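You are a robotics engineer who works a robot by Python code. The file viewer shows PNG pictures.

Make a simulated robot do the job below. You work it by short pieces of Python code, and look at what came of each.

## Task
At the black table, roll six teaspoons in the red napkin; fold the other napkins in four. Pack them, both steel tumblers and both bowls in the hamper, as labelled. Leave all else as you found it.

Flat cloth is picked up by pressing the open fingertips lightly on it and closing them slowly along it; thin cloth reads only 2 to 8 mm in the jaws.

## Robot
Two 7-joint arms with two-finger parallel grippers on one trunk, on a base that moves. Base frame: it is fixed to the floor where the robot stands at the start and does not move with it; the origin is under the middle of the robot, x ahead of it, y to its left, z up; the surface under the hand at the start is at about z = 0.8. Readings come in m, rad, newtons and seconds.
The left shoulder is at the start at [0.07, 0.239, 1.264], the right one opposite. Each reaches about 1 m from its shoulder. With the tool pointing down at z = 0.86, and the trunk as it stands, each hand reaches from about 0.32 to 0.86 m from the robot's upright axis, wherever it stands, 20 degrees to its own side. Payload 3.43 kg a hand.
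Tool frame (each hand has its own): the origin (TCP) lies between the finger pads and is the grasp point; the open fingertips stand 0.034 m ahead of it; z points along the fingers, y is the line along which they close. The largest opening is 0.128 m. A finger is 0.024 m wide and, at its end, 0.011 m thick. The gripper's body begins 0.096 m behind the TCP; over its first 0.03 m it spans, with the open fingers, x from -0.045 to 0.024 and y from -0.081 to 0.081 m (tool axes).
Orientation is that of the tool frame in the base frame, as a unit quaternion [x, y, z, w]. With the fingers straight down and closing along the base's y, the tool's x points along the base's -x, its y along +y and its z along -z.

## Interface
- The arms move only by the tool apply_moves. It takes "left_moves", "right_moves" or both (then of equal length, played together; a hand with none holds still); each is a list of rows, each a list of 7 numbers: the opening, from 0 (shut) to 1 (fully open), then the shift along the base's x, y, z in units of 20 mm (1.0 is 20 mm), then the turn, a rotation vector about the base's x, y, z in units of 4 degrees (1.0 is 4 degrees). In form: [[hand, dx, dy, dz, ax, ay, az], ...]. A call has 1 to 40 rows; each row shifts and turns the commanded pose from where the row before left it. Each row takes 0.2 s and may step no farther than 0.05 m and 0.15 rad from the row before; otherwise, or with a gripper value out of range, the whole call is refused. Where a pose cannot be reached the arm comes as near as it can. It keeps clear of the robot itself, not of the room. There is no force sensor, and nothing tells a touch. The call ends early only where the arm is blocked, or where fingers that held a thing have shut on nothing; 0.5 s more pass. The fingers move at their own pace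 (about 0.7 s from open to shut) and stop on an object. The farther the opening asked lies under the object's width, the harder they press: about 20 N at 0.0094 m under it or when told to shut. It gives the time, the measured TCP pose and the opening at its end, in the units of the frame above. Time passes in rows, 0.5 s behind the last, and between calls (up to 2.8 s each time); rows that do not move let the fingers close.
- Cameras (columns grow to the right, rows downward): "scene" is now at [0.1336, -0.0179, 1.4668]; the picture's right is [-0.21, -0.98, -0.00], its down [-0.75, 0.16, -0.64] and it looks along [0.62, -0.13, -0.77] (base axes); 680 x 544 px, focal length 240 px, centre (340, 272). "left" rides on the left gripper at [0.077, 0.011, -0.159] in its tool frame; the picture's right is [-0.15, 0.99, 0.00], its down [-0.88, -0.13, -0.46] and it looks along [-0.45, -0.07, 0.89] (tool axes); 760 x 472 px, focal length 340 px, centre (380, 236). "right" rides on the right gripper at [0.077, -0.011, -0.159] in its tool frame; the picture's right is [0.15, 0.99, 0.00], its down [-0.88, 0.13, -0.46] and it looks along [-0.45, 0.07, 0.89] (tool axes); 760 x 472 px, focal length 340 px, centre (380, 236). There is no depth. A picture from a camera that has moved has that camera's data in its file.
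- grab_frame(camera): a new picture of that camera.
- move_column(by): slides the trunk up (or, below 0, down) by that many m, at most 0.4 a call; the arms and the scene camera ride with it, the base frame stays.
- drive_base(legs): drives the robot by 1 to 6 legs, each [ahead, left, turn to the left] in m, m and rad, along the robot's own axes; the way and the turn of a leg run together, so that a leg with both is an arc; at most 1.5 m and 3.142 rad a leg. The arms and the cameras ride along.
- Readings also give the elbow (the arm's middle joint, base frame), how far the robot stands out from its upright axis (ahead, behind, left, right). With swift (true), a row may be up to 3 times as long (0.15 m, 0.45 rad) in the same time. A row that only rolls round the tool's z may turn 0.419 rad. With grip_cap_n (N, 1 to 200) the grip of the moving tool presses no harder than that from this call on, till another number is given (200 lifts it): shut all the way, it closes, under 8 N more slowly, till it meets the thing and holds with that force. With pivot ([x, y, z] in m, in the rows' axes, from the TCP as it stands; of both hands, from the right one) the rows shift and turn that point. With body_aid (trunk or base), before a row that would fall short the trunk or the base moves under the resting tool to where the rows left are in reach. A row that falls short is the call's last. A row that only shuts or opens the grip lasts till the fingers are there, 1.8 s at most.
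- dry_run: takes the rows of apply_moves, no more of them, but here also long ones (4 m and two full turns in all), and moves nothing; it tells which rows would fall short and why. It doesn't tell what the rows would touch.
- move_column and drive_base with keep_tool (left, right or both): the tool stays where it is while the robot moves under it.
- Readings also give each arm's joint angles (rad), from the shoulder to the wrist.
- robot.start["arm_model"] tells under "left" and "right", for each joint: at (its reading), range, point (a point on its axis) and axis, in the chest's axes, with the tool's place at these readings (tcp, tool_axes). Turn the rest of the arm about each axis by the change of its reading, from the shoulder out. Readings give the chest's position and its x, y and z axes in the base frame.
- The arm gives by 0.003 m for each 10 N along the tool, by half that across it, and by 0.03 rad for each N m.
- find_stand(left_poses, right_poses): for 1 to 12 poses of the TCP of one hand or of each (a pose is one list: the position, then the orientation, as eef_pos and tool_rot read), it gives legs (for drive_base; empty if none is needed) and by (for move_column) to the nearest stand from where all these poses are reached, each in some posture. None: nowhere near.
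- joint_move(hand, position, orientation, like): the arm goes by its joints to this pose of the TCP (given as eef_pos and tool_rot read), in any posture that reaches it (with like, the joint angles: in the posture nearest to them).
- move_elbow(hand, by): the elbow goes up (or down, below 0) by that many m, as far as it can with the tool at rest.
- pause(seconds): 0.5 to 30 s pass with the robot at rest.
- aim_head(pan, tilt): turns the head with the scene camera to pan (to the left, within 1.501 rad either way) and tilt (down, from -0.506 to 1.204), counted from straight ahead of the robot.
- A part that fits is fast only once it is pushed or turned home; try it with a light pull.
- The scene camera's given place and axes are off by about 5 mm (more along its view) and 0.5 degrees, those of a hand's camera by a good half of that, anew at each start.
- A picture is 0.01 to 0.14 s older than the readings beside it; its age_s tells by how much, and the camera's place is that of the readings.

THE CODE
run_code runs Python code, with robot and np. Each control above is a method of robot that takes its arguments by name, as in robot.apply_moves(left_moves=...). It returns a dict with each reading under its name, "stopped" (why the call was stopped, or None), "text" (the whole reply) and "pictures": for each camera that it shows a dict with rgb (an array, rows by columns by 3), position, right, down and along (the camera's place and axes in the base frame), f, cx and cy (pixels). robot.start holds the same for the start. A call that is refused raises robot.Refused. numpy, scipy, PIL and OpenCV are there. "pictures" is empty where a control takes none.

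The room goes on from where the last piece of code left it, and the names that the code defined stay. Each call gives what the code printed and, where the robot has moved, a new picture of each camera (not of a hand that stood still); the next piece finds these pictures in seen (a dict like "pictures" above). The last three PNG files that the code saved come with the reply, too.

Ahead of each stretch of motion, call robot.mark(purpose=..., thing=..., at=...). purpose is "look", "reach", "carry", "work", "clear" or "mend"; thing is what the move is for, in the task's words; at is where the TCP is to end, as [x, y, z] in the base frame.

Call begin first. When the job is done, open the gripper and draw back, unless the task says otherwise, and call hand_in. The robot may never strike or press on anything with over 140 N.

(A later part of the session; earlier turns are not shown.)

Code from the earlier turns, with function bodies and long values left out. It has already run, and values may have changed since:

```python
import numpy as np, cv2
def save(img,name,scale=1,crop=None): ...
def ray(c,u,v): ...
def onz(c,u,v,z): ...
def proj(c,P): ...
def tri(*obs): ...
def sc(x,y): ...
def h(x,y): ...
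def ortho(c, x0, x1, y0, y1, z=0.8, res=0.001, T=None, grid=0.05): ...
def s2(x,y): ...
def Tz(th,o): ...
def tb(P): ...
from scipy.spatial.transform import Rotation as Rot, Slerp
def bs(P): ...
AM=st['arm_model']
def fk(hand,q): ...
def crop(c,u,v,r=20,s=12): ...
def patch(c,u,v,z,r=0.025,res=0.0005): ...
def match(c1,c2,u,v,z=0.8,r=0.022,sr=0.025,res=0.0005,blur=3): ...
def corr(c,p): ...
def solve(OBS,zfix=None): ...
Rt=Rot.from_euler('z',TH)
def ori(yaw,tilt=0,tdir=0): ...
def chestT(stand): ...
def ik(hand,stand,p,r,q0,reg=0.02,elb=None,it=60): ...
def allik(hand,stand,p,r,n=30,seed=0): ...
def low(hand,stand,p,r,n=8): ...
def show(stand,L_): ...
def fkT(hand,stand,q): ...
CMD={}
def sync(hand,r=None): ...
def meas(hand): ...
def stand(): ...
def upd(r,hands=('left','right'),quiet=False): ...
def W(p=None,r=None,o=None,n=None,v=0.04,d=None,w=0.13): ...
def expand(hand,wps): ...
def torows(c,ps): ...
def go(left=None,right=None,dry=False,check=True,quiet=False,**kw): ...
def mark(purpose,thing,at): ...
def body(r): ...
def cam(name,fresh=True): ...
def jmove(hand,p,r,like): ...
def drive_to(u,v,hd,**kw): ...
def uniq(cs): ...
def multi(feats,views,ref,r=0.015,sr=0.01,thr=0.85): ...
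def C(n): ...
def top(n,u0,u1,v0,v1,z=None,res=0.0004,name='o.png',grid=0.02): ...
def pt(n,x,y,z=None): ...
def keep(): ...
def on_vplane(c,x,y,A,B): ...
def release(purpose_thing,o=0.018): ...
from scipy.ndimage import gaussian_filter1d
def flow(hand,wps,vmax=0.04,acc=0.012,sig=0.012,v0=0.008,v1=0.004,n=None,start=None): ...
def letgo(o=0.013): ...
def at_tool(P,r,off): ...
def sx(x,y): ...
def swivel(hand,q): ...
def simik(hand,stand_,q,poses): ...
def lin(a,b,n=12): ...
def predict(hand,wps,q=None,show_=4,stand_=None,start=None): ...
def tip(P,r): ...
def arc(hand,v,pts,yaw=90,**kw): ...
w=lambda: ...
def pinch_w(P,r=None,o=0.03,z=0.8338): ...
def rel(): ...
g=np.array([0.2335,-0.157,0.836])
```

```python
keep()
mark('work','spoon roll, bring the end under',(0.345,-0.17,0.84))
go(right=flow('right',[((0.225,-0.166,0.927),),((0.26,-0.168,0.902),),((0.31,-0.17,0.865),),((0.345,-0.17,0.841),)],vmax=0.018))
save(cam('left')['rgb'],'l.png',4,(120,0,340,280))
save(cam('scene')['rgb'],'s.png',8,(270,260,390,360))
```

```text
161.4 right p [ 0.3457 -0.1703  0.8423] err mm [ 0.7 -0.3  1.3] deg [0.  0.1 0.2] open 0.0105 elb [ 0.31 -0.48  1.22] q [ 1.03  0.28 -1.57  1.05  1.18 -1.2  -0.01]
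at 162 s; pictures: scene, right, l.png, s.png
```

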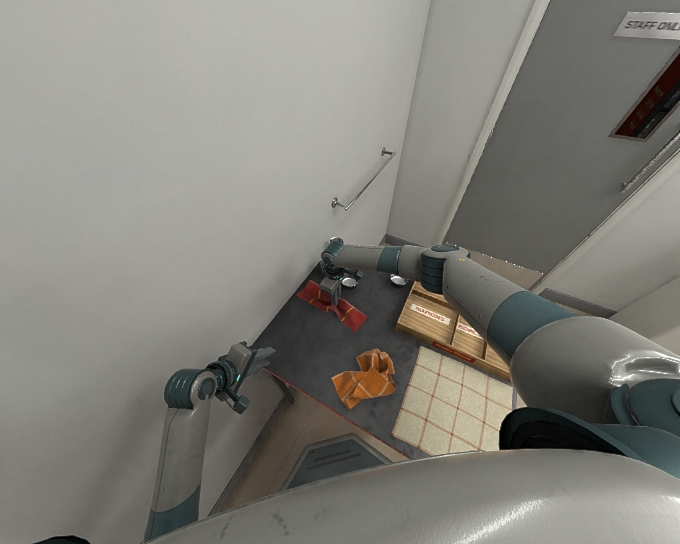

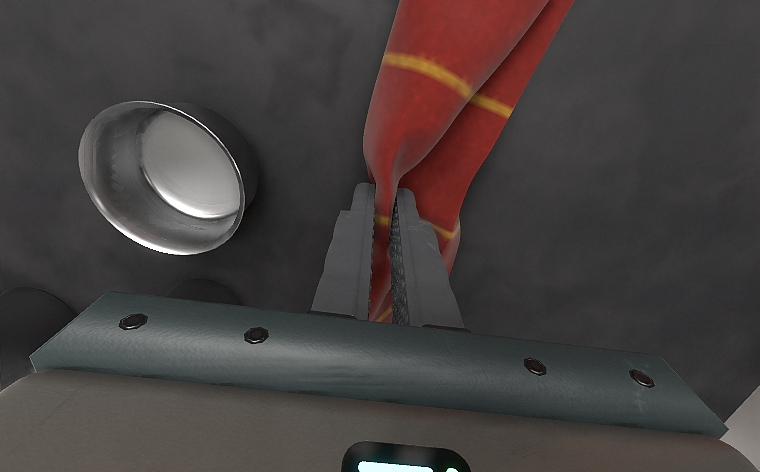

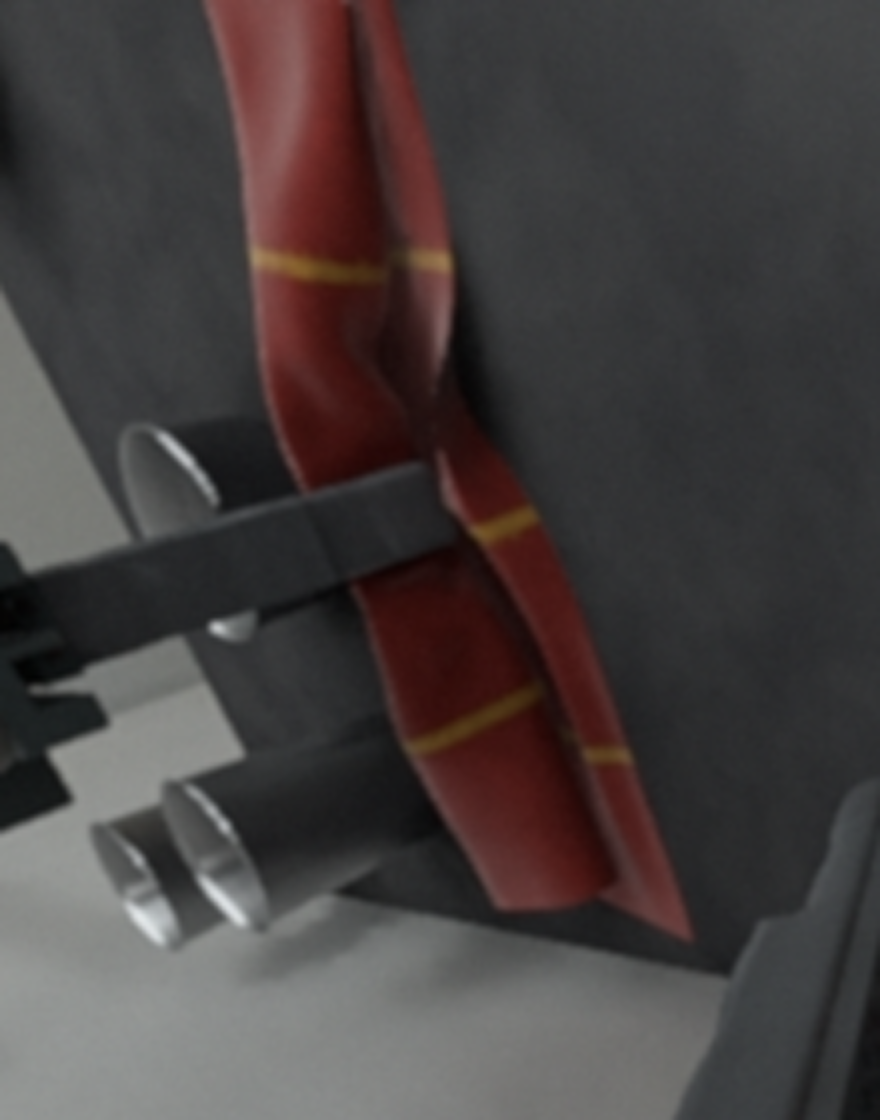

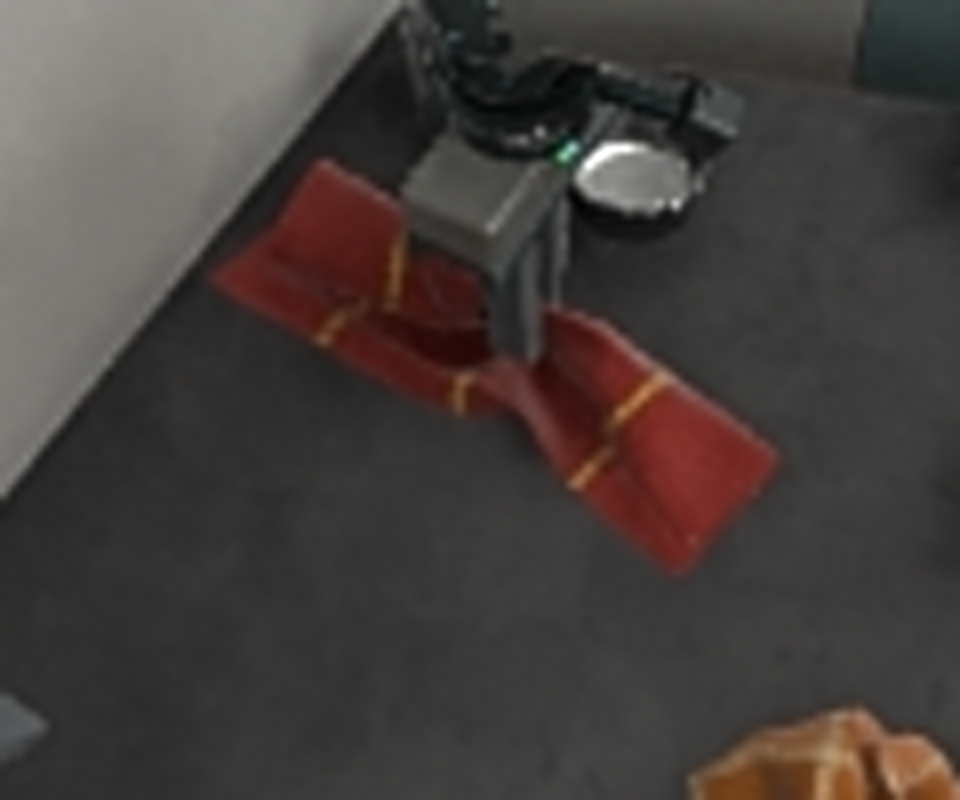

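```python
keep()
mark('clear','spoon roll',(0.335,-0.185,0.91))
go(right=[W(d=(0,0,-0.002),n=1),W(d=(0,0,0.0003),o=0.034,n=1),W(d=(0,0,0.0003),n=2)]+flow('right',[((0.345,-0.172,0.88),),((0.335,-0.185,0.91),None,0.06)],vmax=0.02,start=dict(CMD['right'],p=CMD['right']['p']+(0,0,-0.0014),o=0.034)))
save(cam('left')['rgb'],'l.png',4,(120,0,340,280))
save(cam('scene')['rgb'],'s.png',8,(270,260,390,360))
```

```text
169.7 right p [ 0.3357 -0.1853  0.9101] err mm [ 0.7 -0.3  0.1] deg [ 0.2 -0.1  0.2] open 0.0598 elb [ 0.34 -0.51  1.25] q [ 1.11  0.39 -1.57  1.32  1.19 -1.3   0.13]
at 170 s; pictures: scene, right, l.png, s.png
```

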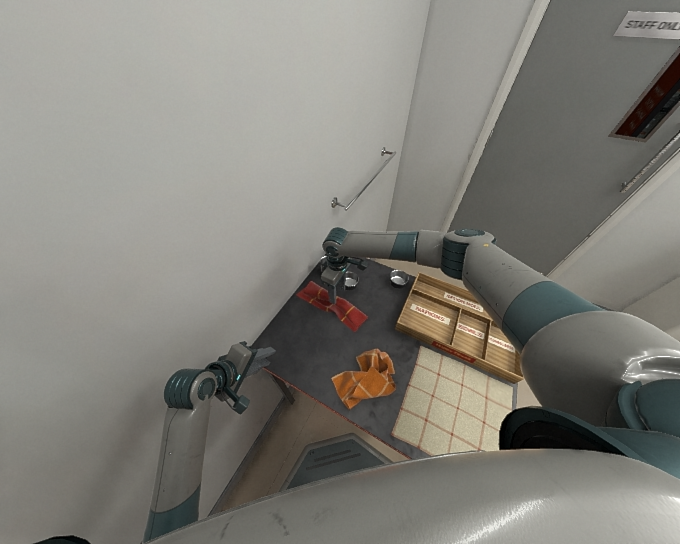

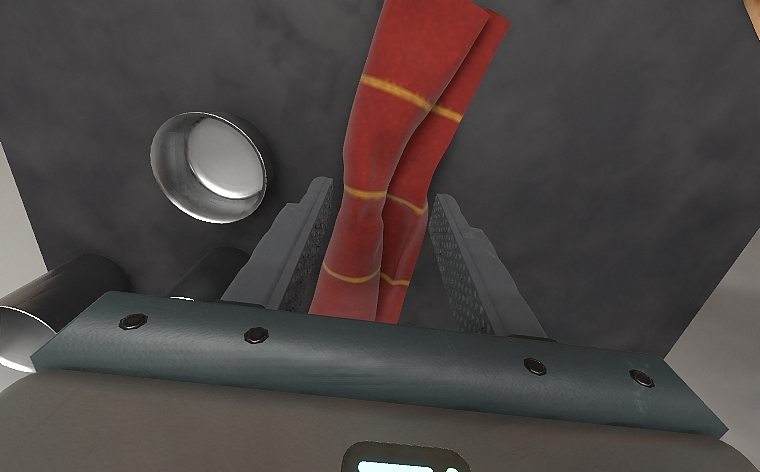

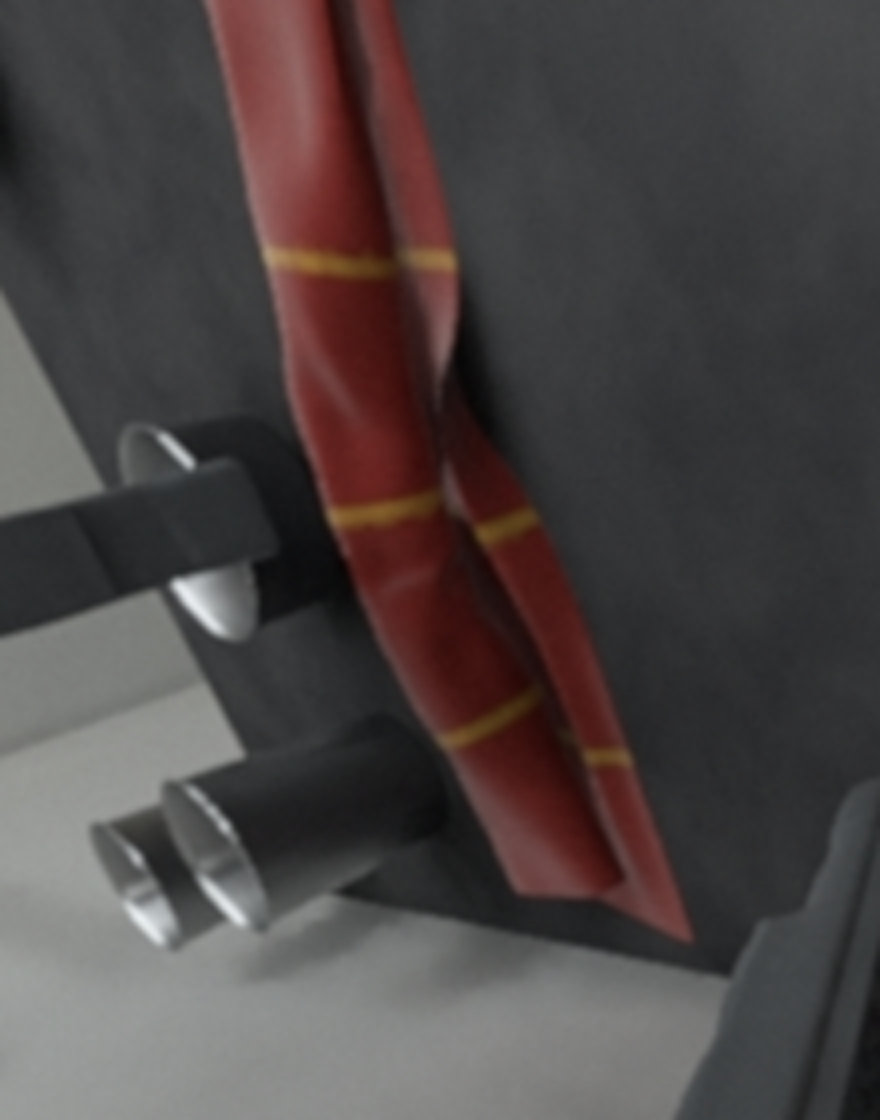

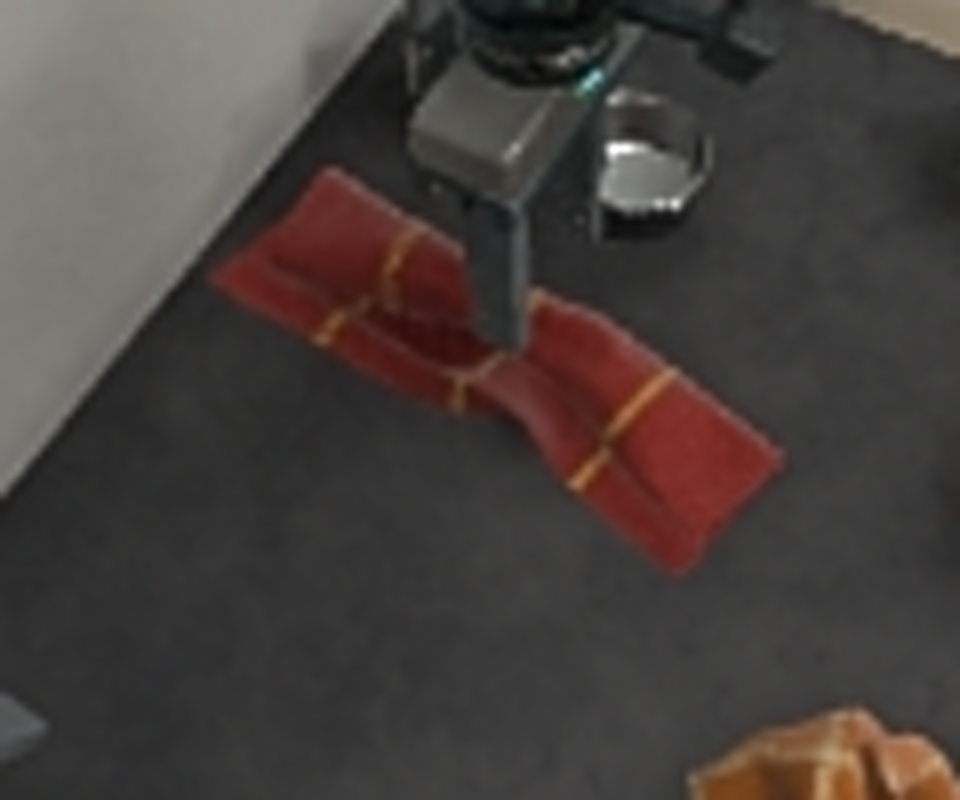

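```python
keep()
def after_drive(hand,sd):
    s_=stand();Ra=Rot.from_euler('z',s_[2],degrees=True);Rb=Rot.from_euler('z',sd[2],degrees=True)
    c=CMD[hand];p=Rb.apply(Ra.inv().apply(c['p']-(s_[0],s_[1],s_[3])))+(sd[0],sd[1],sd[3])
    return dict(p=p,r=Rb*Ra.inv()*c['r'],o=c['o'])
for sd in [(-0.32,-0.58,0,0.165),(-0.30,-0.60,0,0.165)]:
    print(sd)
    for hand,v in (('left',-0.575),('right',-0.785)):
        c0=after_drive(hand,sd);print(c0['p'])
        w=flow(hand,[((0.185,v,0.9),ori(90)),((0.185,v,0.835),),((0.185,v,1.02),),((0.12,v,1.0),),((0.3,v,0.85),)],start=c0)
        q,c1=predict(hand,w,stand_=sd,start=c0,show_=8)
```

```text
(-0.32, -0.58, 0, 0.165)
[ 0.1108 -0.4282  0.93  ]
0 [ 0.114 -0.435  0.929] q [-0.22  0.14 -0.12  2.24  0.41 -1.43  1.04] e0.000 elb [-0.31 -0.29  1.01] wr [ 0.01 -0.34  1.12]
8 [ 0.181 -0.568  0.901] q [ 0.17 -0.37 -0.21  1.7  -0.33 -1.91  1.7 ] e0.000 elb [-0.15 -0.5   1.04] wr [ 0.17 -0.57  1.14]
16 [ 0.185 -0.575  0.975] q [ 0.22 -0.4  -0.24  1.78 -0.37 -2.01  1.72] e0.029 elb [-0.13 -0.52  1.05] wr [ 0.18 -0.57  1.19]
24 [ 0.19  -0.575  0.942] q [ 0.23 -0.4  -0.21  1.71 -0.37 -2.01  1.72] e0.005 elb [-0.12 -0.52  1.06] wr [ 0.19 -0.57  1.17]
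30 [ 0.3   -0.575  0.85 ] q [ 0.49 -0.35 -0.08  1.11 -0.27 -1.65  1.79] e0.000 elb [-0.03 -0.49  1.09] wr [ 0.3  -0.58  1.09]
left rows 31 max elbow v -0.287, min elbow z 1.001, max wrist v -0.344, min j6 -2.01, max err 0.059
[ 0.3202 -0.6976  0.91  ]
0 [ 0.311 -0.703  0.909] q [ 1.1   0.41 -1.58  1.37  1.18 -1.3   0.12] e0.000 elb [ 0.12 -0.96  1.25] wr [ 0.31 -0.7   1.15]
8 [ 0.185 -0.785  0.854] q [ 1.02  0.66 -1.76  1.73  1.02 -1.16 -0.35] e0.000 elb [ 0.06 -1.06  1.24] wr [ 0.19 -0.78  1.09]
16 [ 0.17  -0.785  1.015] q [ 1.24  0.78 -1.67  2.07  1.2  -1.39 -0.24] e0.000 elb [ 0.06 -1.1   1.32] wr [ 0.17 -0.79  1.25]
24 [ 0.266 -0.785  0.878] q [ 1.1   0.59 -1.71  1.52  1.18 -1.17 -0.53] e0.000 elb [ 0.09 -1.03  1.26] wr [ 0.27 -0.78  1.11]
27 [ 0.3   -0.785  0.85 ] q [ 1.08  0.51 -1.7   1.32  1.22 -1.12 -0.65] e0.000 elb [ 0.09 -1.    1.24] wr [ 0.3  -0.78  1.09]
right rows 28 max elbow v -0.960, min elbow z 1.236, max wrist v -0.703, min j6 -1.40, max err 0.000
(-0.3, -0.6, 0, 0.165)
[ 0.1308 -0.4482  0.93  ]
0 [ 0.133 -0.454  0.929] q [-0.23  0.14 -0.11  2.24  0.41 -1.43  1.04] e0.000 elb [-0.29 -0.31  1.01] wr [ 0.03 -0.36  1.12]
8 [ 0.182 -0.569  0.901] q [ 0.12 -0.34 -0.21  1.78 -0.32 -1.93  1.67] e0.000 elb [-0.14 -0.51  1.04] wr [ 0.18 -0.57  1.14]
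16 [ 0.185 -0.575  0.975] q [ 0.15 -0.4  -0.22  1.87 -0.41 -2.01  1.66] e0.034 elb [-0.13 -0.54  1.05] wr [ 0.17 -0.57  1.19]
24 [ 0.19  -0.575  0.942] q [ 0.17 -0.4  -0.19  1.8  -0.4  -2.01  1.66] e0.009 elb [-0.13 -0.53  1.05] wr [ 0.19 -0.58  1.17]
30 [ 0.3   -0.575  0.85 ] q [ 0.42 -0.35 -0.05  1.23 -0.3  -1.69  1.73] e0.000 elb [-0.03 -0.51  1.08] wr [ 0.3  -0.58  1.09]
left rows 31 max elbow v -0.306, min elbow z 1.001, max wrist v -0.363, min j6 -2.01, max err 0.062
[ 0.3402 -0.7176  0.91  ]
0 [ 0.331 -0.722  0.909] q [ 1.1   0.41 -1.58  1.37  1.18 -1.3   0.12] e0.000 elb [ 0.14 -0.98  1.25] wr [ 0.33 -0.72  1.15]
8 [ 0.185 -0.785  0.861] q [ 1.02  0.65 -1.77  1.8   0.99 -1.19 -0.26] e0.000 elb [ 0.08 -1.07  1.24] wr [ 0.19 -0.78  1.1 ]
16 [ 0.179 -0.785  1.015] q [ 1.23  0.74 -1.68  2.09  1.19 -1.41 -0.17] e0.000 elb [ 0.09 -1.11  1.32] wr [ 0.18 -0.78  1.25]
24 [ 0.247 -0.785  0.894] q [ 1.11  0.61 -1.73  1.68  1.12 -1.21 -0.39] e0.000 elb [ 0.1  -1.06  1.26] wr [ 0.25 -0.78  1.13]
28 [ 0.3   -0.785  0.85 ] q [ 1.07  0.51 -1.72  1.4   1.18 -1.13 -0.56] e0.000 elb [ 0.11 -1.02  1.24] wr [ 0.3  -0.78  1.09]
right rows 29 max elbow v -0.979, min elbow z 1.230, max wrist v -0.722, min j6 -1.42, max err 0.000
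at 170 s; pictures: none, as the robot has not moved
```

```python
def set_swivel(hand,sd,q,p,r,target):
    q=np.array(q,float)
    for k in range(60):
        cur=swivel(hand,q)
        if abs(cur-target)<2: break
        pp,RR,P,axs=fk(hand,q);J=np.vstack([np.cross(axs,pp-P).T,axs.T]);nv=np.linalg.svd(J)[2][-1]
        d=swivel(hand,q+0.01*nv)-cur
        q,e,_=ik(hand,sd,p,r,np.clip(q+0.04*np.sign(d*(target-cur))*nv,*np.array(AM[hand]['range']).T))
    return q
for sd in [(-0.34,-0.64,0,0.165)]:
    hand,v='left',-0.575
    c0=after_drive(hand,sd)
    w=flow(hand,[((0.185,v,0.9),ori(90))],start=c0);q,c1=predict(hand,w,stand_=sd,start=c0,show_=8);print(swivel(hand,q))
    for sw in (25,45):
        q2=set_swivel(hand,sd,q,c1['p'],c1['r'],sw)
        w=flow(hand,[((0.185,v,0.835),),((0.185,v,1.02),),((0.12,v,1.0),),((0.3,v,0.85),)],start=c1)
        predict(hand,w,q2,stand_=sd,start=c1,show_=8)
```

```text
0 [ 0.095 -0.492  0.929] q [-0.22  0.14 -0.11  2.24  0.42 -1.43  1.04] e0.000 elb [-0.33 -0.34  1.01] wr [-0.01 -0.4   1.12]
8 [ 0.173 -0.564  0.904] q [ 0.17 -0.25 -0.17  1.79 -0.21 -1.92  1.6 ] e0.000 elb [-0.16 -0.51  1.03] wr [ 0.15 -0.56  1.14]
11 [ 0.185 -0.575  0.9  ] q [ 0.24 -0.29 -0.15  1.67 -0.26 -1.95  1.69] e0.000 elb [-0.14 -0.53  1.04] wr [ 0.18 -0.58  1.14]
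left rows 12 max elbow v -0.344, min elbow z 1.000, max wrist v -0.401, min j6 -1.95, max err 0.000
-16.178531563502702
0 [ 0.185 -0.575  0.887] q [ 0.41  0.13 -0.67  1.64  0.37 -1.88  2.29] e0.000 elb [-0.07 -0.37  1.05] wr [ 0.19 -0.58  1.12]
8 [ 0.185 -0.575  1.002] q [ 0.68  0.28 -0.89  1.84  0.76 -2.01  2.64] e0.000 elb [ 0.01 -0.31  1.12] wr [ 0.18 -0.58  1.24]
16 [ 0.22  -0.575  0.917] q [ 0.7   0.29 -1.03  1.59  0.74 -1.73  2.56] e0.000 elb [ 0.02 -0.31  1.12] wr [ 0.22 -0.58  1.15]
21 [ 0.3   -0.575  0.85 ] q [ 0.77  0.17 -1.04  1.12  0.73 -1.49  2.34] e0.000 elb [ 0.05 -0.36  1.14] wr [ 0.3  -0.58  1.09]
left rows 22 max elbow v -0.285, min elbow z 1.044, max wrist v -0.575, min j6 -2.01, max err 0.000
0 [ 0.185 -0.575  0.887] q [ 0.58  0.28 -0.98  1.64  0.64 -1.75  2.54] e0.000 elb [-0.02 -0.31  1.09] wr [ 0.19 -0.58  1.12]
8 [ 0.185 -0.575  1.002] q [ 0.68  0.28 -0.9   1.84  0.76 -2.01  2.64] e0.000 elb [ 0.01 -0.31  1.12] wr [ 0.18 -0.58  1.24]
16 [ 0.22  -0.575  0.917] q [ 0.7   0.29 -1.03  1.59  0.74 -1.73  2.56] e0.000 elb [ 0.02 -0.31  1.12] wr [ 0.22 -0.58  1.15]
21 [ 0.3   -0.575  0.85 ] q [ 0.77  0.17 -1.04  1.12  0.73 -1.49  2.34] e0.000 elb [ 0.05 -0.36  1.14] wr [ 0.3  -0.58  1.09]
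left rows 22 max elbow v -0.285, min elbow z 1.082, max wrist v -0.575, min j6 -2.01, max err 0.000
at 170 s; pictures: none, as the robot has not moved
```

```python
mark('reach','checked napkin',(0.185,-0.785,0.9))
go(right=[W((0.31,-0.20,0.96),o=0.03,n=3)])
drive_to(-0.34,-0.64,0)
```

```text
170.9 right p [ 0.3105 -0.2006  0.9605] err mm [ 0.5 -0.6  0.5] deg [0.  0.1 0.1] open 0.0366 elb [ 0.36 -0.53  1.27] q [ 1.17  0.45 -1.57  1.52  1.21 -1.38  0.25]
173.1 left p [ 0.0891 -0.4918  0.9311] err mm [0. 0. 0.] deg [0. 0. 0.] open 0.0282 elb [-0.34 -0.34  1.01] q [-0.22  0.16 -0.11  2.24  0.44 -1.4   1.01]
173.1 right p [ 0.2713 -0.7538  0.9608] err mm [0. 0. 0.] deg [0. 0. 0.] open 0.0288 elb [ 0.1  -1.03  1.27] q [ 1.17  0.44 -1.57  1.51  1.22 -1.39  0.24]
stand [-0.345 -0.641  0.263  0.164] [0.68, 0.3, 0.36, 0.47]
at 173 s; pictures: scene, right, left
```

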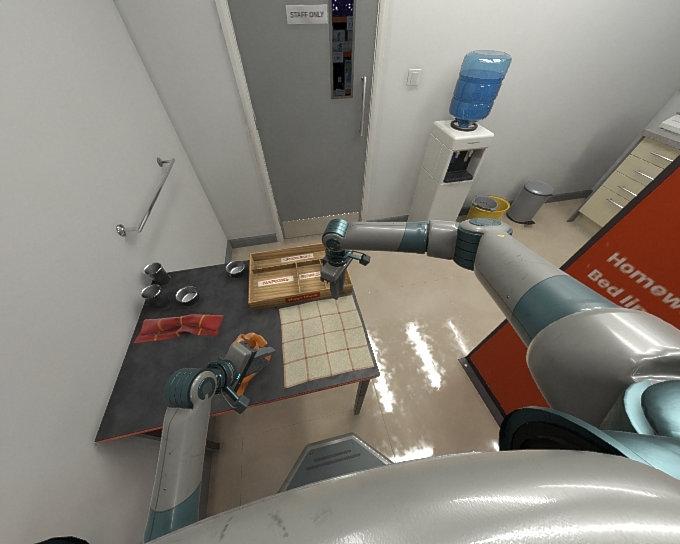

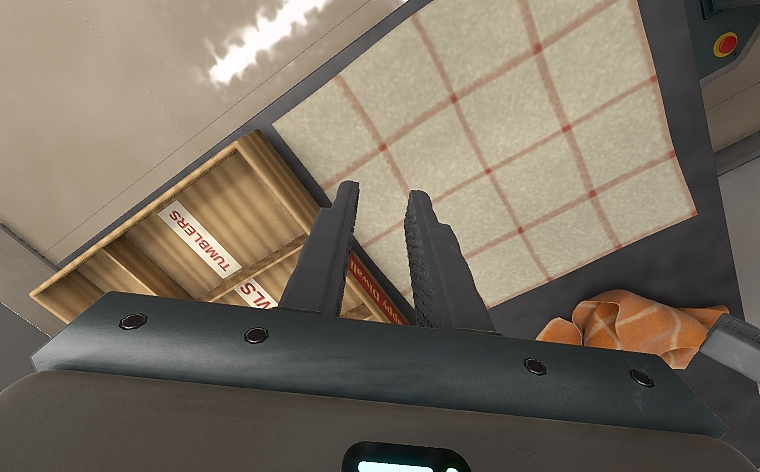

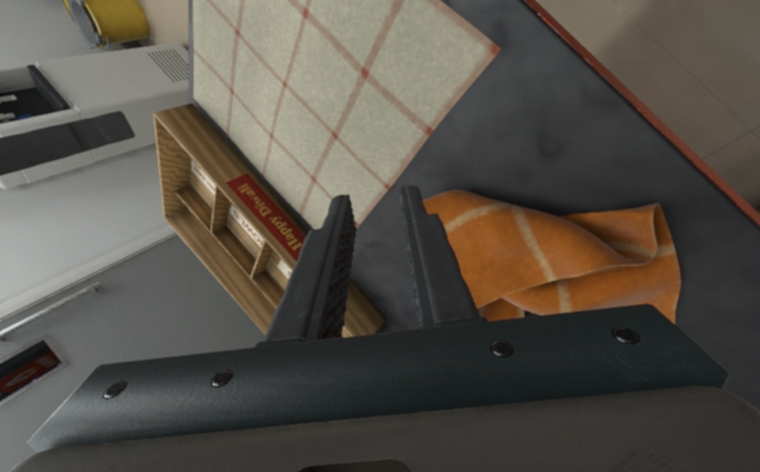

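```python
keep();c=C('scene')
print('banner foot',pt(c,461,360,0),pt(c,499,421,0),pt(c,470,357,0.05))
top('right',0.0,0.38,-0.87,-0.48,z=0.801,res=0.0004)
save(seen['scene']['rgb'],'s.png',3,(60,220,420,480))
```

```text
banner foot [ 0.1991 -1.5879  0.    ] [-0.1705 -1.618   0.    ] [ 0.1922 -1.6283  0.05  ]
at 173 s; pictures: o.png, s.png
```

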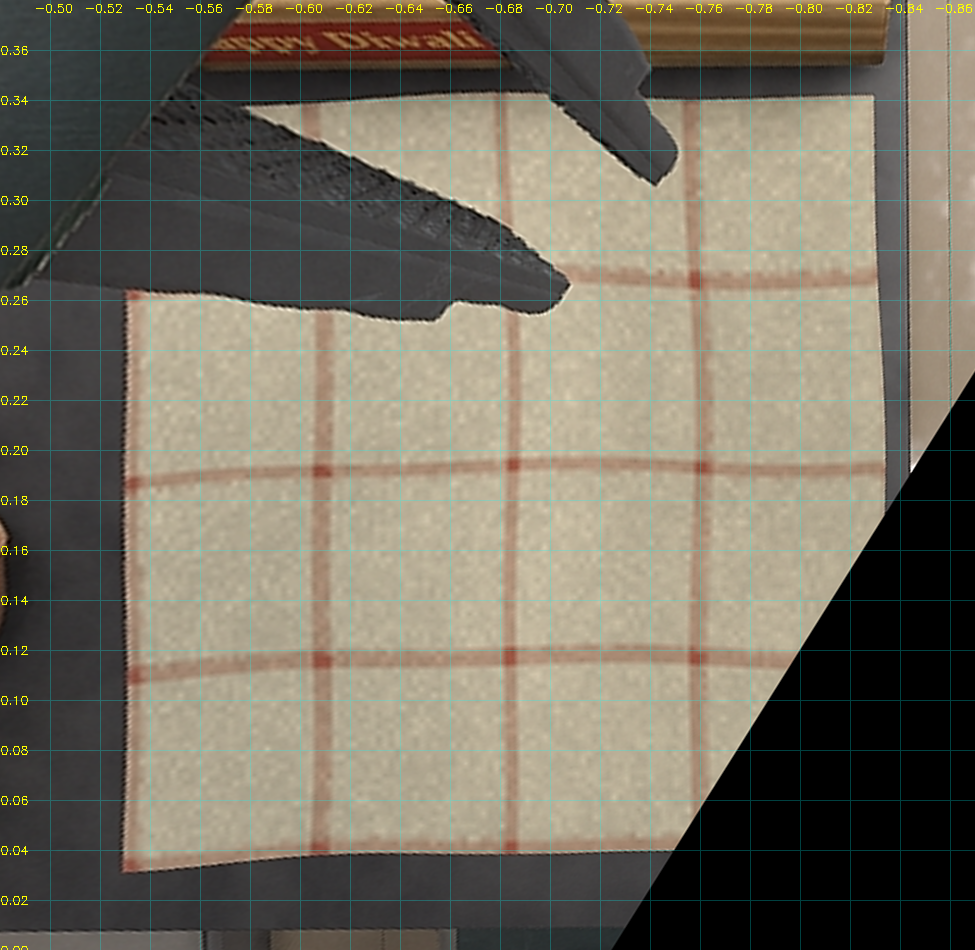

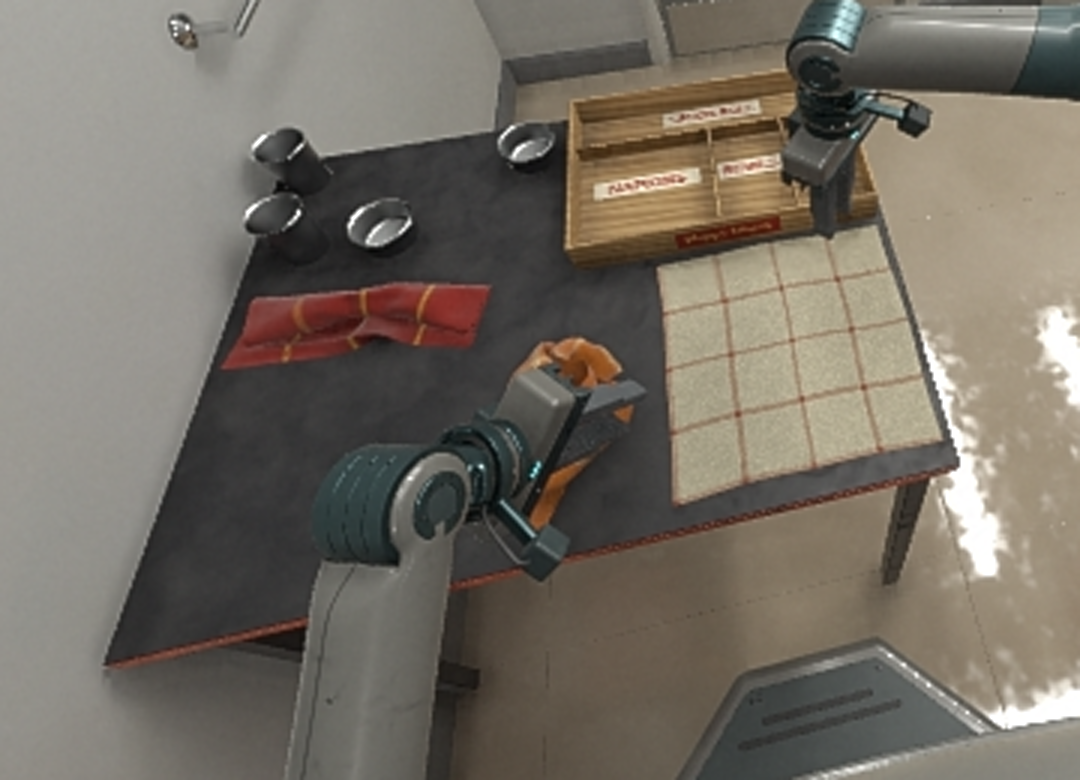

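```python
VA,VB=-0.578,-0.783
wl=flow('left',[((0.14,-0.54,0.915),ori(-15,18,-20)),((0.186,VA,0.885),ori(-90),0.03)])
q,c1=predict('left',wl,show_=6);print(swivel('left',q))
for sw in (None,25,45):
    q2=q if sw is None else set_swivel('left',stand(),q,c1['p'],c1['r'],sw)
    print(sw,fkT('left',stand(),q2)[2][3])
    w=flow('left',[((0.185,VA,0.835),),((0.185,VA,1.01),),((0.10,VA,1.0),),((0.26,VA,0.85),)],start=c1)
    predict('left',w,q2,start=c1,show_=8)
```

```text
0 [ 0.091 -0.494  0.93 ] q [-0.22  0.16 -0.13  2.24  0.43 -1.42  0.99] e0.000 elb [-0.33 -0.34  1.01] wr [-0.02 -0.4   1.12]
6 [ 0.124 -0.525  0.92 ] q [ 0.07  0.28 -0.49  2.11  0.31 -1.64  0.67] e0.000 elb [-0.21 -0.3   1.02] wr [ 0.05 -0.47  1.14]
12 [ 0.155 -0.553  0.905] q [ 0.35  0.33 -0.78  1.91  0.45 -1.7   0.17] e0.000 elb [-0.11 -0.28  1.05] wr [ 0.11 -0.53  1.14]
18 [ 0.181 -0.574  0.888] q [ 0.59  0.31 -1.    1.67  0.66 -1.7  -0.44] e0.000 elb [-0.03 -0.3   1.09] wr [ 0.18 -0.57  1.12]
21 [ 0.186 -0.578  0.885] q [ 0.63  0.29 -1.05  1.62  0.69 -1.7  -0.56] e0.000 elb [-0.01 -0.3   1.1 ] wr [ 0.19 -0.58  1.12]
left rows 22 max elbow v -0.281, min elbow z 1.007, max wrist v -0.402, min j6 -1.71, max err 0.000
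48.043203646402695
None [-0.0113 -0.304   1.1017]
0 [ 0.186 -0.578  0.871] q [ 0.62  0.29 -1.05  1.59  0.68 -1.67 -0.57] e0.000 elb [-0.01 -0.31  1.1 ] wr [ 0.19 -0.58  1.11]
8 [ 0.179 -0.578  1.006] q [ 0.73  0.3  -0.96  1.84  0.82 -1.97 -0.44] e0.000 elb [ 0.02 -0.3   1.13] wr [ 0.18 -0.58  1.24]
16 [ 0.208 -0.578  0.899] q [ 0.69  0.29 -1.06  1.57  0.74 -1.69 -0.57] e0.000 elb [ 0.01 -0.31  1.12] wr [ 0.21 -0.58  1.13]
20 [ 0.26  -0.578  0.85 ] q [ 0.73  0.21 -1.07  1.27  0.73 -1.53 -0.72] e0.000 elb [ 0.02 -0.34  1.12] wr [ 0.26 -0.58  1.09]
left rows 21 max elbow v -0.283, min elbow z 1.093, max wrist v -0.578, min j6 -2.01, max err 0.000
25 [-0.0669 -0.3639  1.0532]
0 [ 0.186 -0.578  0.871] q [ 0.43  0.14 -0.71  1.59  0.39 -1.83 -0.84] e0.000 elb [-0.07 -0.36  1.05] wr [ 0.19 -0.58  1.11]
8 [ 0.179 -0.578  1.006] q [ 0.7   0.27 -0.91  1.84  0.78 -2.01 -0.48] e0.000 elb [ 0.01 -0.31  1.12] wr [ 0.18 -0.58  1.24]
16 [ 0.208 -0.578  0.899] q [ 0.69  0.29 -1.06  1.57  0.74 -1.69 -0.57] e0.000 elb [ 0.01 -0.31  1.12] wr [ 0.21 -0.58  1.13]
20 [ 0.26  -0.578  0.85 ] q [ 0.73  0.21 -1.07  1.27  0.73 -1.53 -0.71] e0.000 elb [ 0.02 -0.34  1.12] wr [ 0.26 -0.58  1.09]
left rows 21 max elbow v -0.283, min elbow z 1.048, max wrist v -0.578, min j6 -2.01, max err 0.000
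45 [-0.0152 -0.3072  1.0978]
0 [ 0.186 -0.578  0.871] q [ 0.61  0.28 -1.03  1.59  0.66 -1.68 -0.59] e0.000 elb [-0.02 -0.31  1.09] wr [ 0.19 -0.58  1.11]
8 [ 0.179 -0.578  1.006] q [ 0.71  0.29 -0.94  1.84  0.8  -1.99 -0.46] e0.000 elb [ 0.02 -0.3   1.13] wr [ 0.18 -0.58  1.24]
16 [ 0.208 -0.578  0.899] q [ 0.69  0.29 -1.06  1.57  0.74 -1.69 -0.57] e0.000 elb [ 0.01 -0.31  1.12] wr [ 0.21 -0.58  1.13]
20 [ 0.26  -0.578  0.85 ] q [ 0.73  0.21 -1.07  1.27  0.73 -1.53 -0.72] e0.000 elb [ 0.02 -0.34  1.12] wr [ 0.26 -0.58  1.09]
left rows 21 max elbow v -0.283, min elbow z 1.089, max wrist v -0.578, min j6 -2.01, max err 0.000
at 173 s; pictures: none, as the robot has not moved
```

```python
CMD['left']['o']=0.03;CMD['right']['o']=0.03
wr=flow('right',[((0.189,VB,0.885),ori(90),0.03)],n=14)
mark('reach','checked napkin, middle line',(0.189,VB,0.885))
go(left=wl,right=wr,grip_cap_n=200)
```

```text
178.7 left p [ 0.186  -0.5766  0.8843] err mm [ 0.   1.4 -0.7] deg [0.1 0.3 0.4] open 0.0282 elb [-0.02 -0.3   1.1 ] q [ 0.64  0.29 -1.04  1.62  0.69 -1.71 -0.56]
178.7 right p [ 0.1901 -0.7811  0.8851] err mm [1.1 1.9 0.1] deg [ 0.1 -0.2  0. ] open 0.0288 elb [ 0.06 -1.07  1.24] q [ 1.08  0.55 -1.72  1.7   1.08 -1.25 -0.3 ]
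at 179 s; pictures: scene, right, left
```

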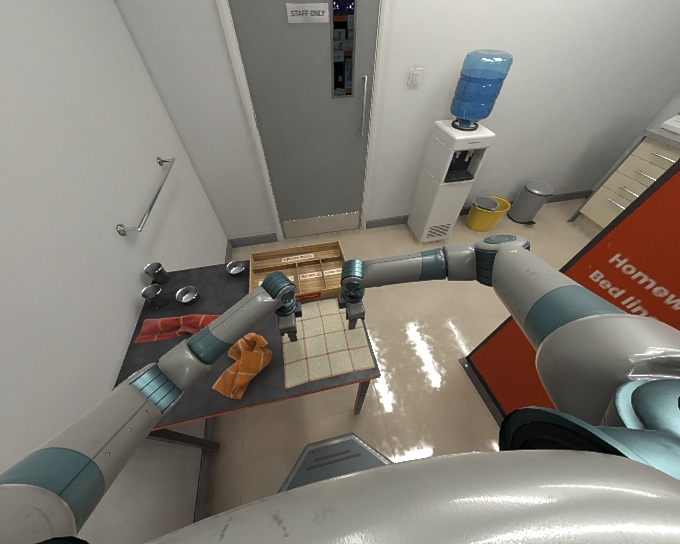

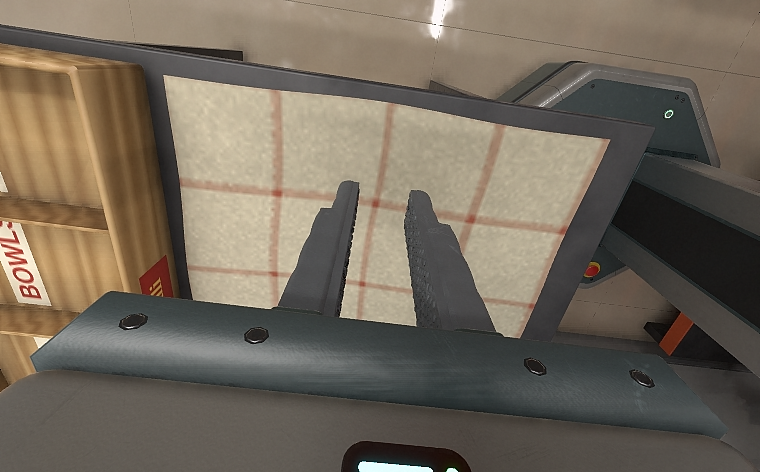

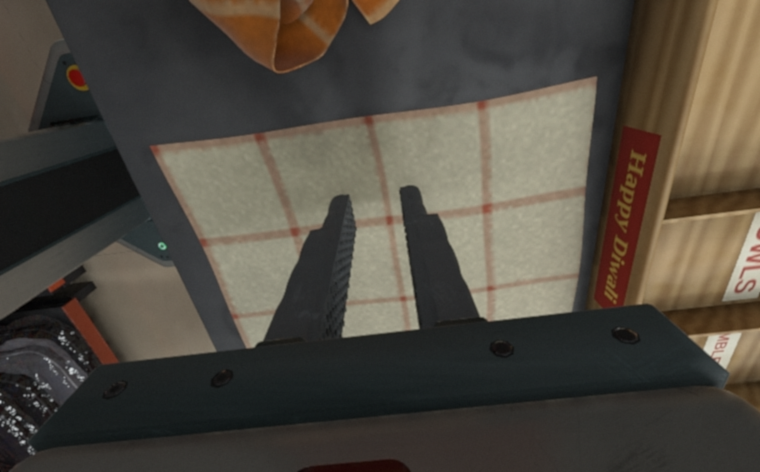

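```python
keep()
def edges_u(n,v,u0,u1,z=0.801,thr=None):
    c=C(n) if isinstance(n,str) else n
    us=np.arange(u0,u1,0.0002);P=np.array([bs((u,v,z)) for u in us]);uv=proj(c,P).astype(np.float32)
    return us,cv2.remap(c['rgb'],uv[None,:,0],uv[None,:,1],cv2.INTER_LINEAR)[0].astype(float)
for n,v in (('left',VA),('right',VB)):
    out=[]
    for a,b in ((0.015,0.06),(0.32,0.348)):
        us,col=edges_u(n,v,a,b);g=np.abs(np.gradient(gaussian_filter1d(col[:,0],3)));out.append(us[np.argmax(g)])
    print(n,out,np.mean(out),out[1]-out[0])
# fingertip position as the camera sees it, against the told one
for n,pp in (('left',((350,196),(401,187))),('right',((359,183),(410,190)))):
    c=C(n);p,r=meas(n)
    for x,y in pp:
        o,d=ray(c,x,y);o=r.inv().apply(tb(o)-p);d=r.inv().apply(Rt.inv().apply(d));print(n,o+d*(0.034-o[2])/d[2])
```

```text
left [np.float64(0.035600000000000055), np.float64(0.3365999999999982)] 0.18609999999999913 0.3009999999999981
right [np.float64(0.03840000000000006), np.float64(0.34119999999999767)] 0.18979999999999886 0.3027999999999976
left [ 0.0086 -0.0143  0.034 ]
left [0.0097 0.0164 0.034 ]
right [ 0.0102 -0.016   0.034 ]
right [0.0103 0.0147 0.034 ]
at 179 s; pictures: none, as the robot has not moved
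```

```python
mark('reach','checked napkin, middle line',(0.189,VB,0.834))
go(left=pinch_w((0.1852,VA),o=0.034,z=0.8333),right=pinch_w((0.1887,VB),o=0.034,z=0.8335))
```

```text
182.3 left p [ 0.1855 -0.5768  0.835 ] err mm [0.3 1.2 1.5] deg [-0.2 -0.2  0.2] open 0.0019 elb [-0.03 -0.31  1.09] q [ 0.6   0.28 -1.07  1.51  0.64 -1.59 -0.61]
182.3 right p [ 0.1897 -0.7806  0.8352] err mm [1.  2.4 1.5] deg [ 0.1 -0.  -0.2] open 0.0019 elb [ 0.06 -1.06  1.22] q [ 1.03  0.5  -1.75  1.58  1.05 -1.16 -0.33]
at 182 s; pictures: scene, right, left
```

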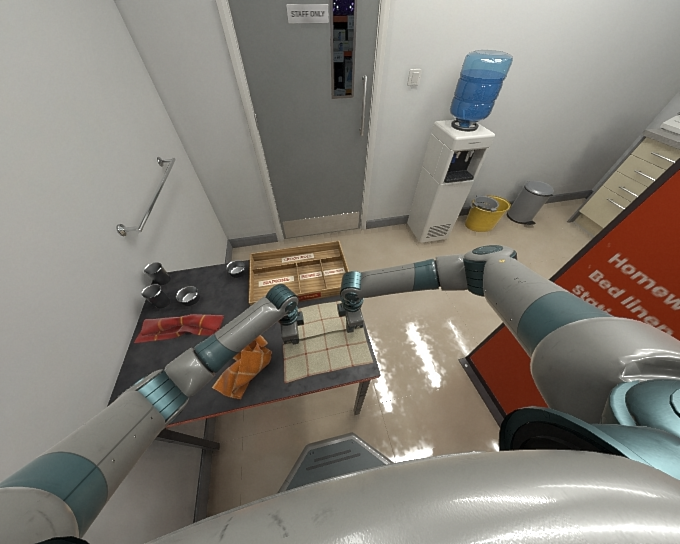

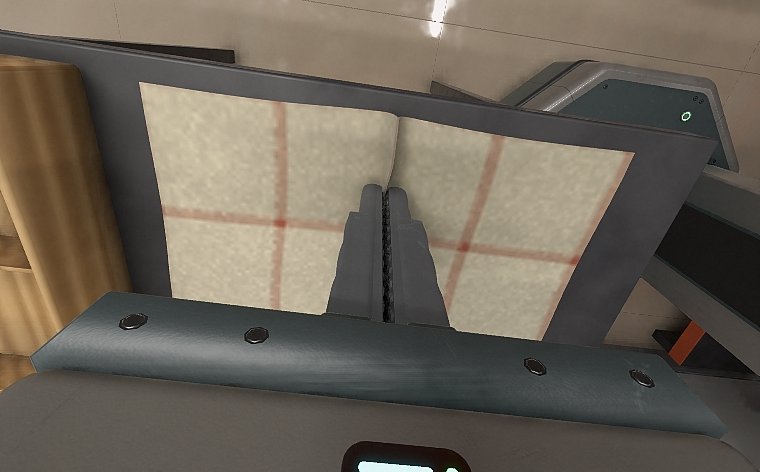

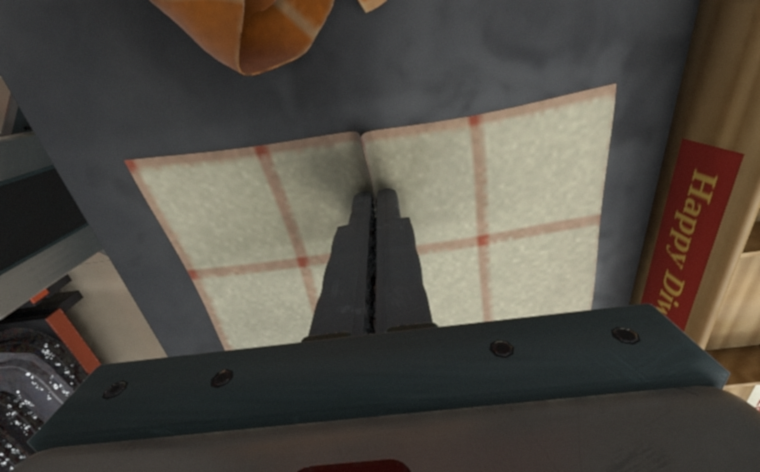

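```python
keep()
for n,v in (('left',VA),('right',VB)):
    out=[]
    for a,b in ((0.025,0.08),(0.30,0.345)):
        us,col=edges_u(n,v,a,b);g=np.abs(np.gradient(gaussian_filter1d(col[:,0],3)));out.append(us[np.argmax(g)])
    print(n,out,np.mean(out),out[1]-out[0])
VA_,VB_=VA,VB
def two(pts,du=(0,0),**kw):
    return arc('left',VA_,[(u+du[0],z,t) for u,z,t in pts],yaw=-90,**kw),arc('right',VB_,[(u+du[1],z,t) for u,z,t in pts],yaw=90,**kw)
wl,wr=two([(0.19,0.87,0),(0.21,0.935,0),(0.27,0.953,0)],du=(-0.0015,0.0015),vmax=0.025,n=13)
mark('work','checked napkin, first fold',wr[-1]['p'])
go(left=wl,right=wr)
save(cam('scene')['rgb'],'s.png',6,(250,270,400,400))
```

```text
left [np.float64(0.052599999999999834), np.float64(0.3199999999999978)] 0.1862999999999988 0.267399999999998
right [np.float64(0.054199999999999825), np.float64(0.3251999999999972)] 0.1896999999999985 0.2709999999999974
186.2 left p [ 0.2687 -0.5766  0.9862] err mm [ 0.2  1.4 -0.8] deg [ 0.  -0.   0.2] open 0.0019 elb [ 0.06 -0.31  1.18] q [ 0.9   0.28 -1.07  1.52  0.9  -1.76 -0.57]
186.2 right p [ 0.2719 -0.7814  0.9874] err mm [0.4 1.6 0.4] deg [ 0.3  0.  -0.1] open 0.0019 elb [ 0.1  -1.06  1.31] q [ 1.26  0.52 -1.64  1.6   1.28 -1.35 -0.44]
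at 187 s; pictures: scene, right, left, s.png
```

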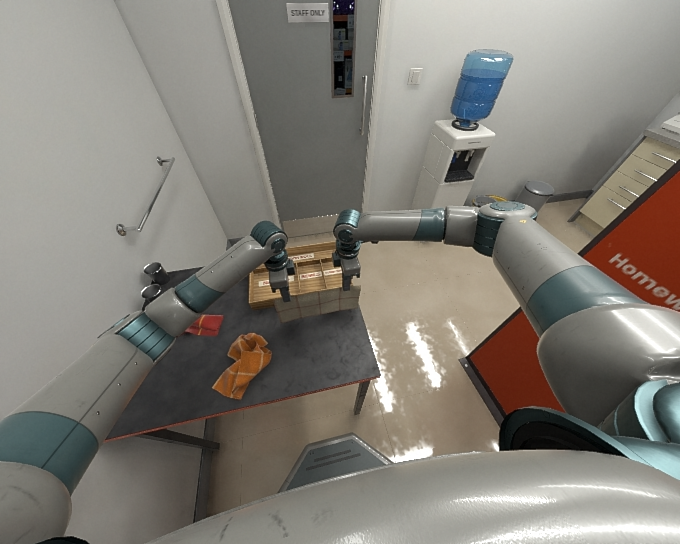

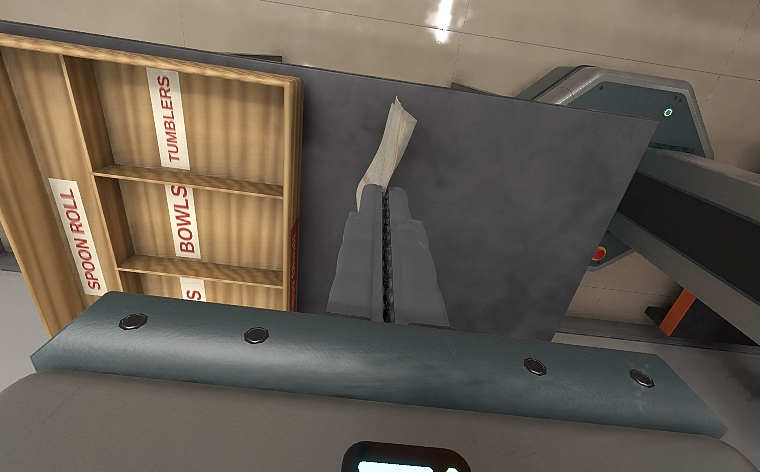

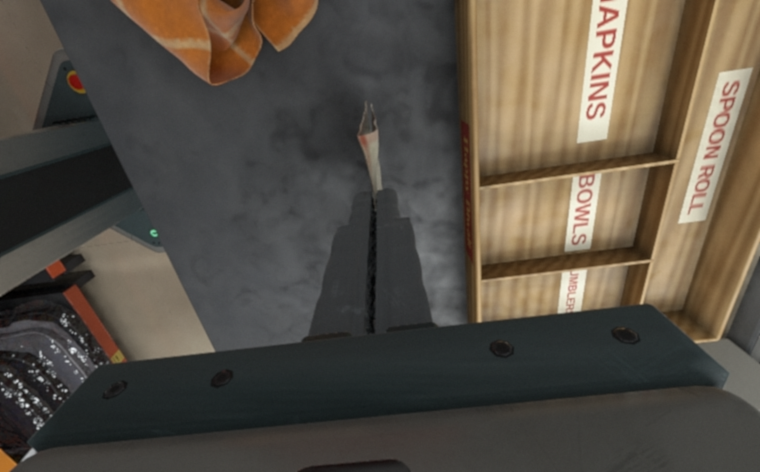

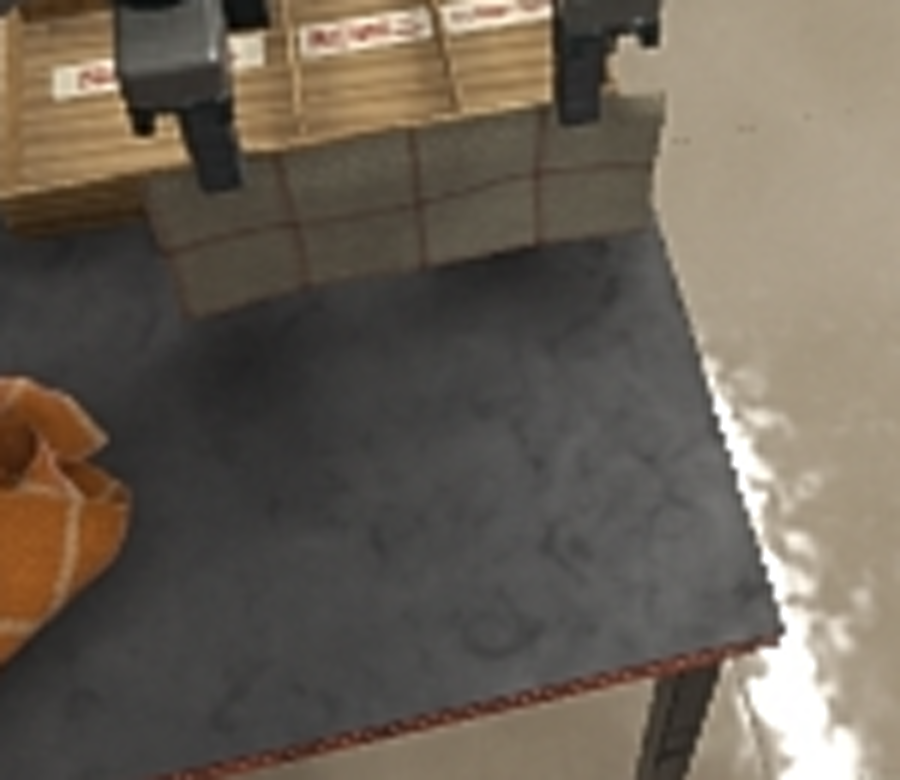

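```python
keep()
wl,wr=two([(0.24,0.934,3),(0.18,0.875,15),(0.13,0.83,30),(0.105,0.813,38)],du=(-0.0015,0.0015),vmax=0.02,n=17)
predict('left',wl,show_=0);predict('right',wr,show_=0)
mark('work','checked napkin, first fold',wr[-1]['p'])
go(left=wl,right=wr)
```

```text
left rows 17 max elbow v -0.245, min elbow z 1.061, max wrist v -0.578, min j6 -1.75, max err 0.000
right rows 17 max elbow v -1.067, min elbow z 1.150, max wrist v -0.783, min j6 -1.44, max err 0.000
190.9 left p [ 0.083  -0.5765  0.8394] err mm [ 0.4  1.5 -0.4] deg [0.1 0.1 0.3] open 0.0019 elb [-0.12 -0.25  1.06] q [ 0.4   0.44 -1.46  1.96 -0.22 -1.49 -0.09]
190.9 right p [ 0.0856 -0.781   0.8401] err mm [0.  2.  0.3] deg [0. 0. 0.] open 0.0019 elb [-0.03 -1.09  1.15] q [ 0.74  0.6  -1.91  2.04 -0.11 -1.45  0.3 ]
at 191 s; pictures: scene, right, left
```

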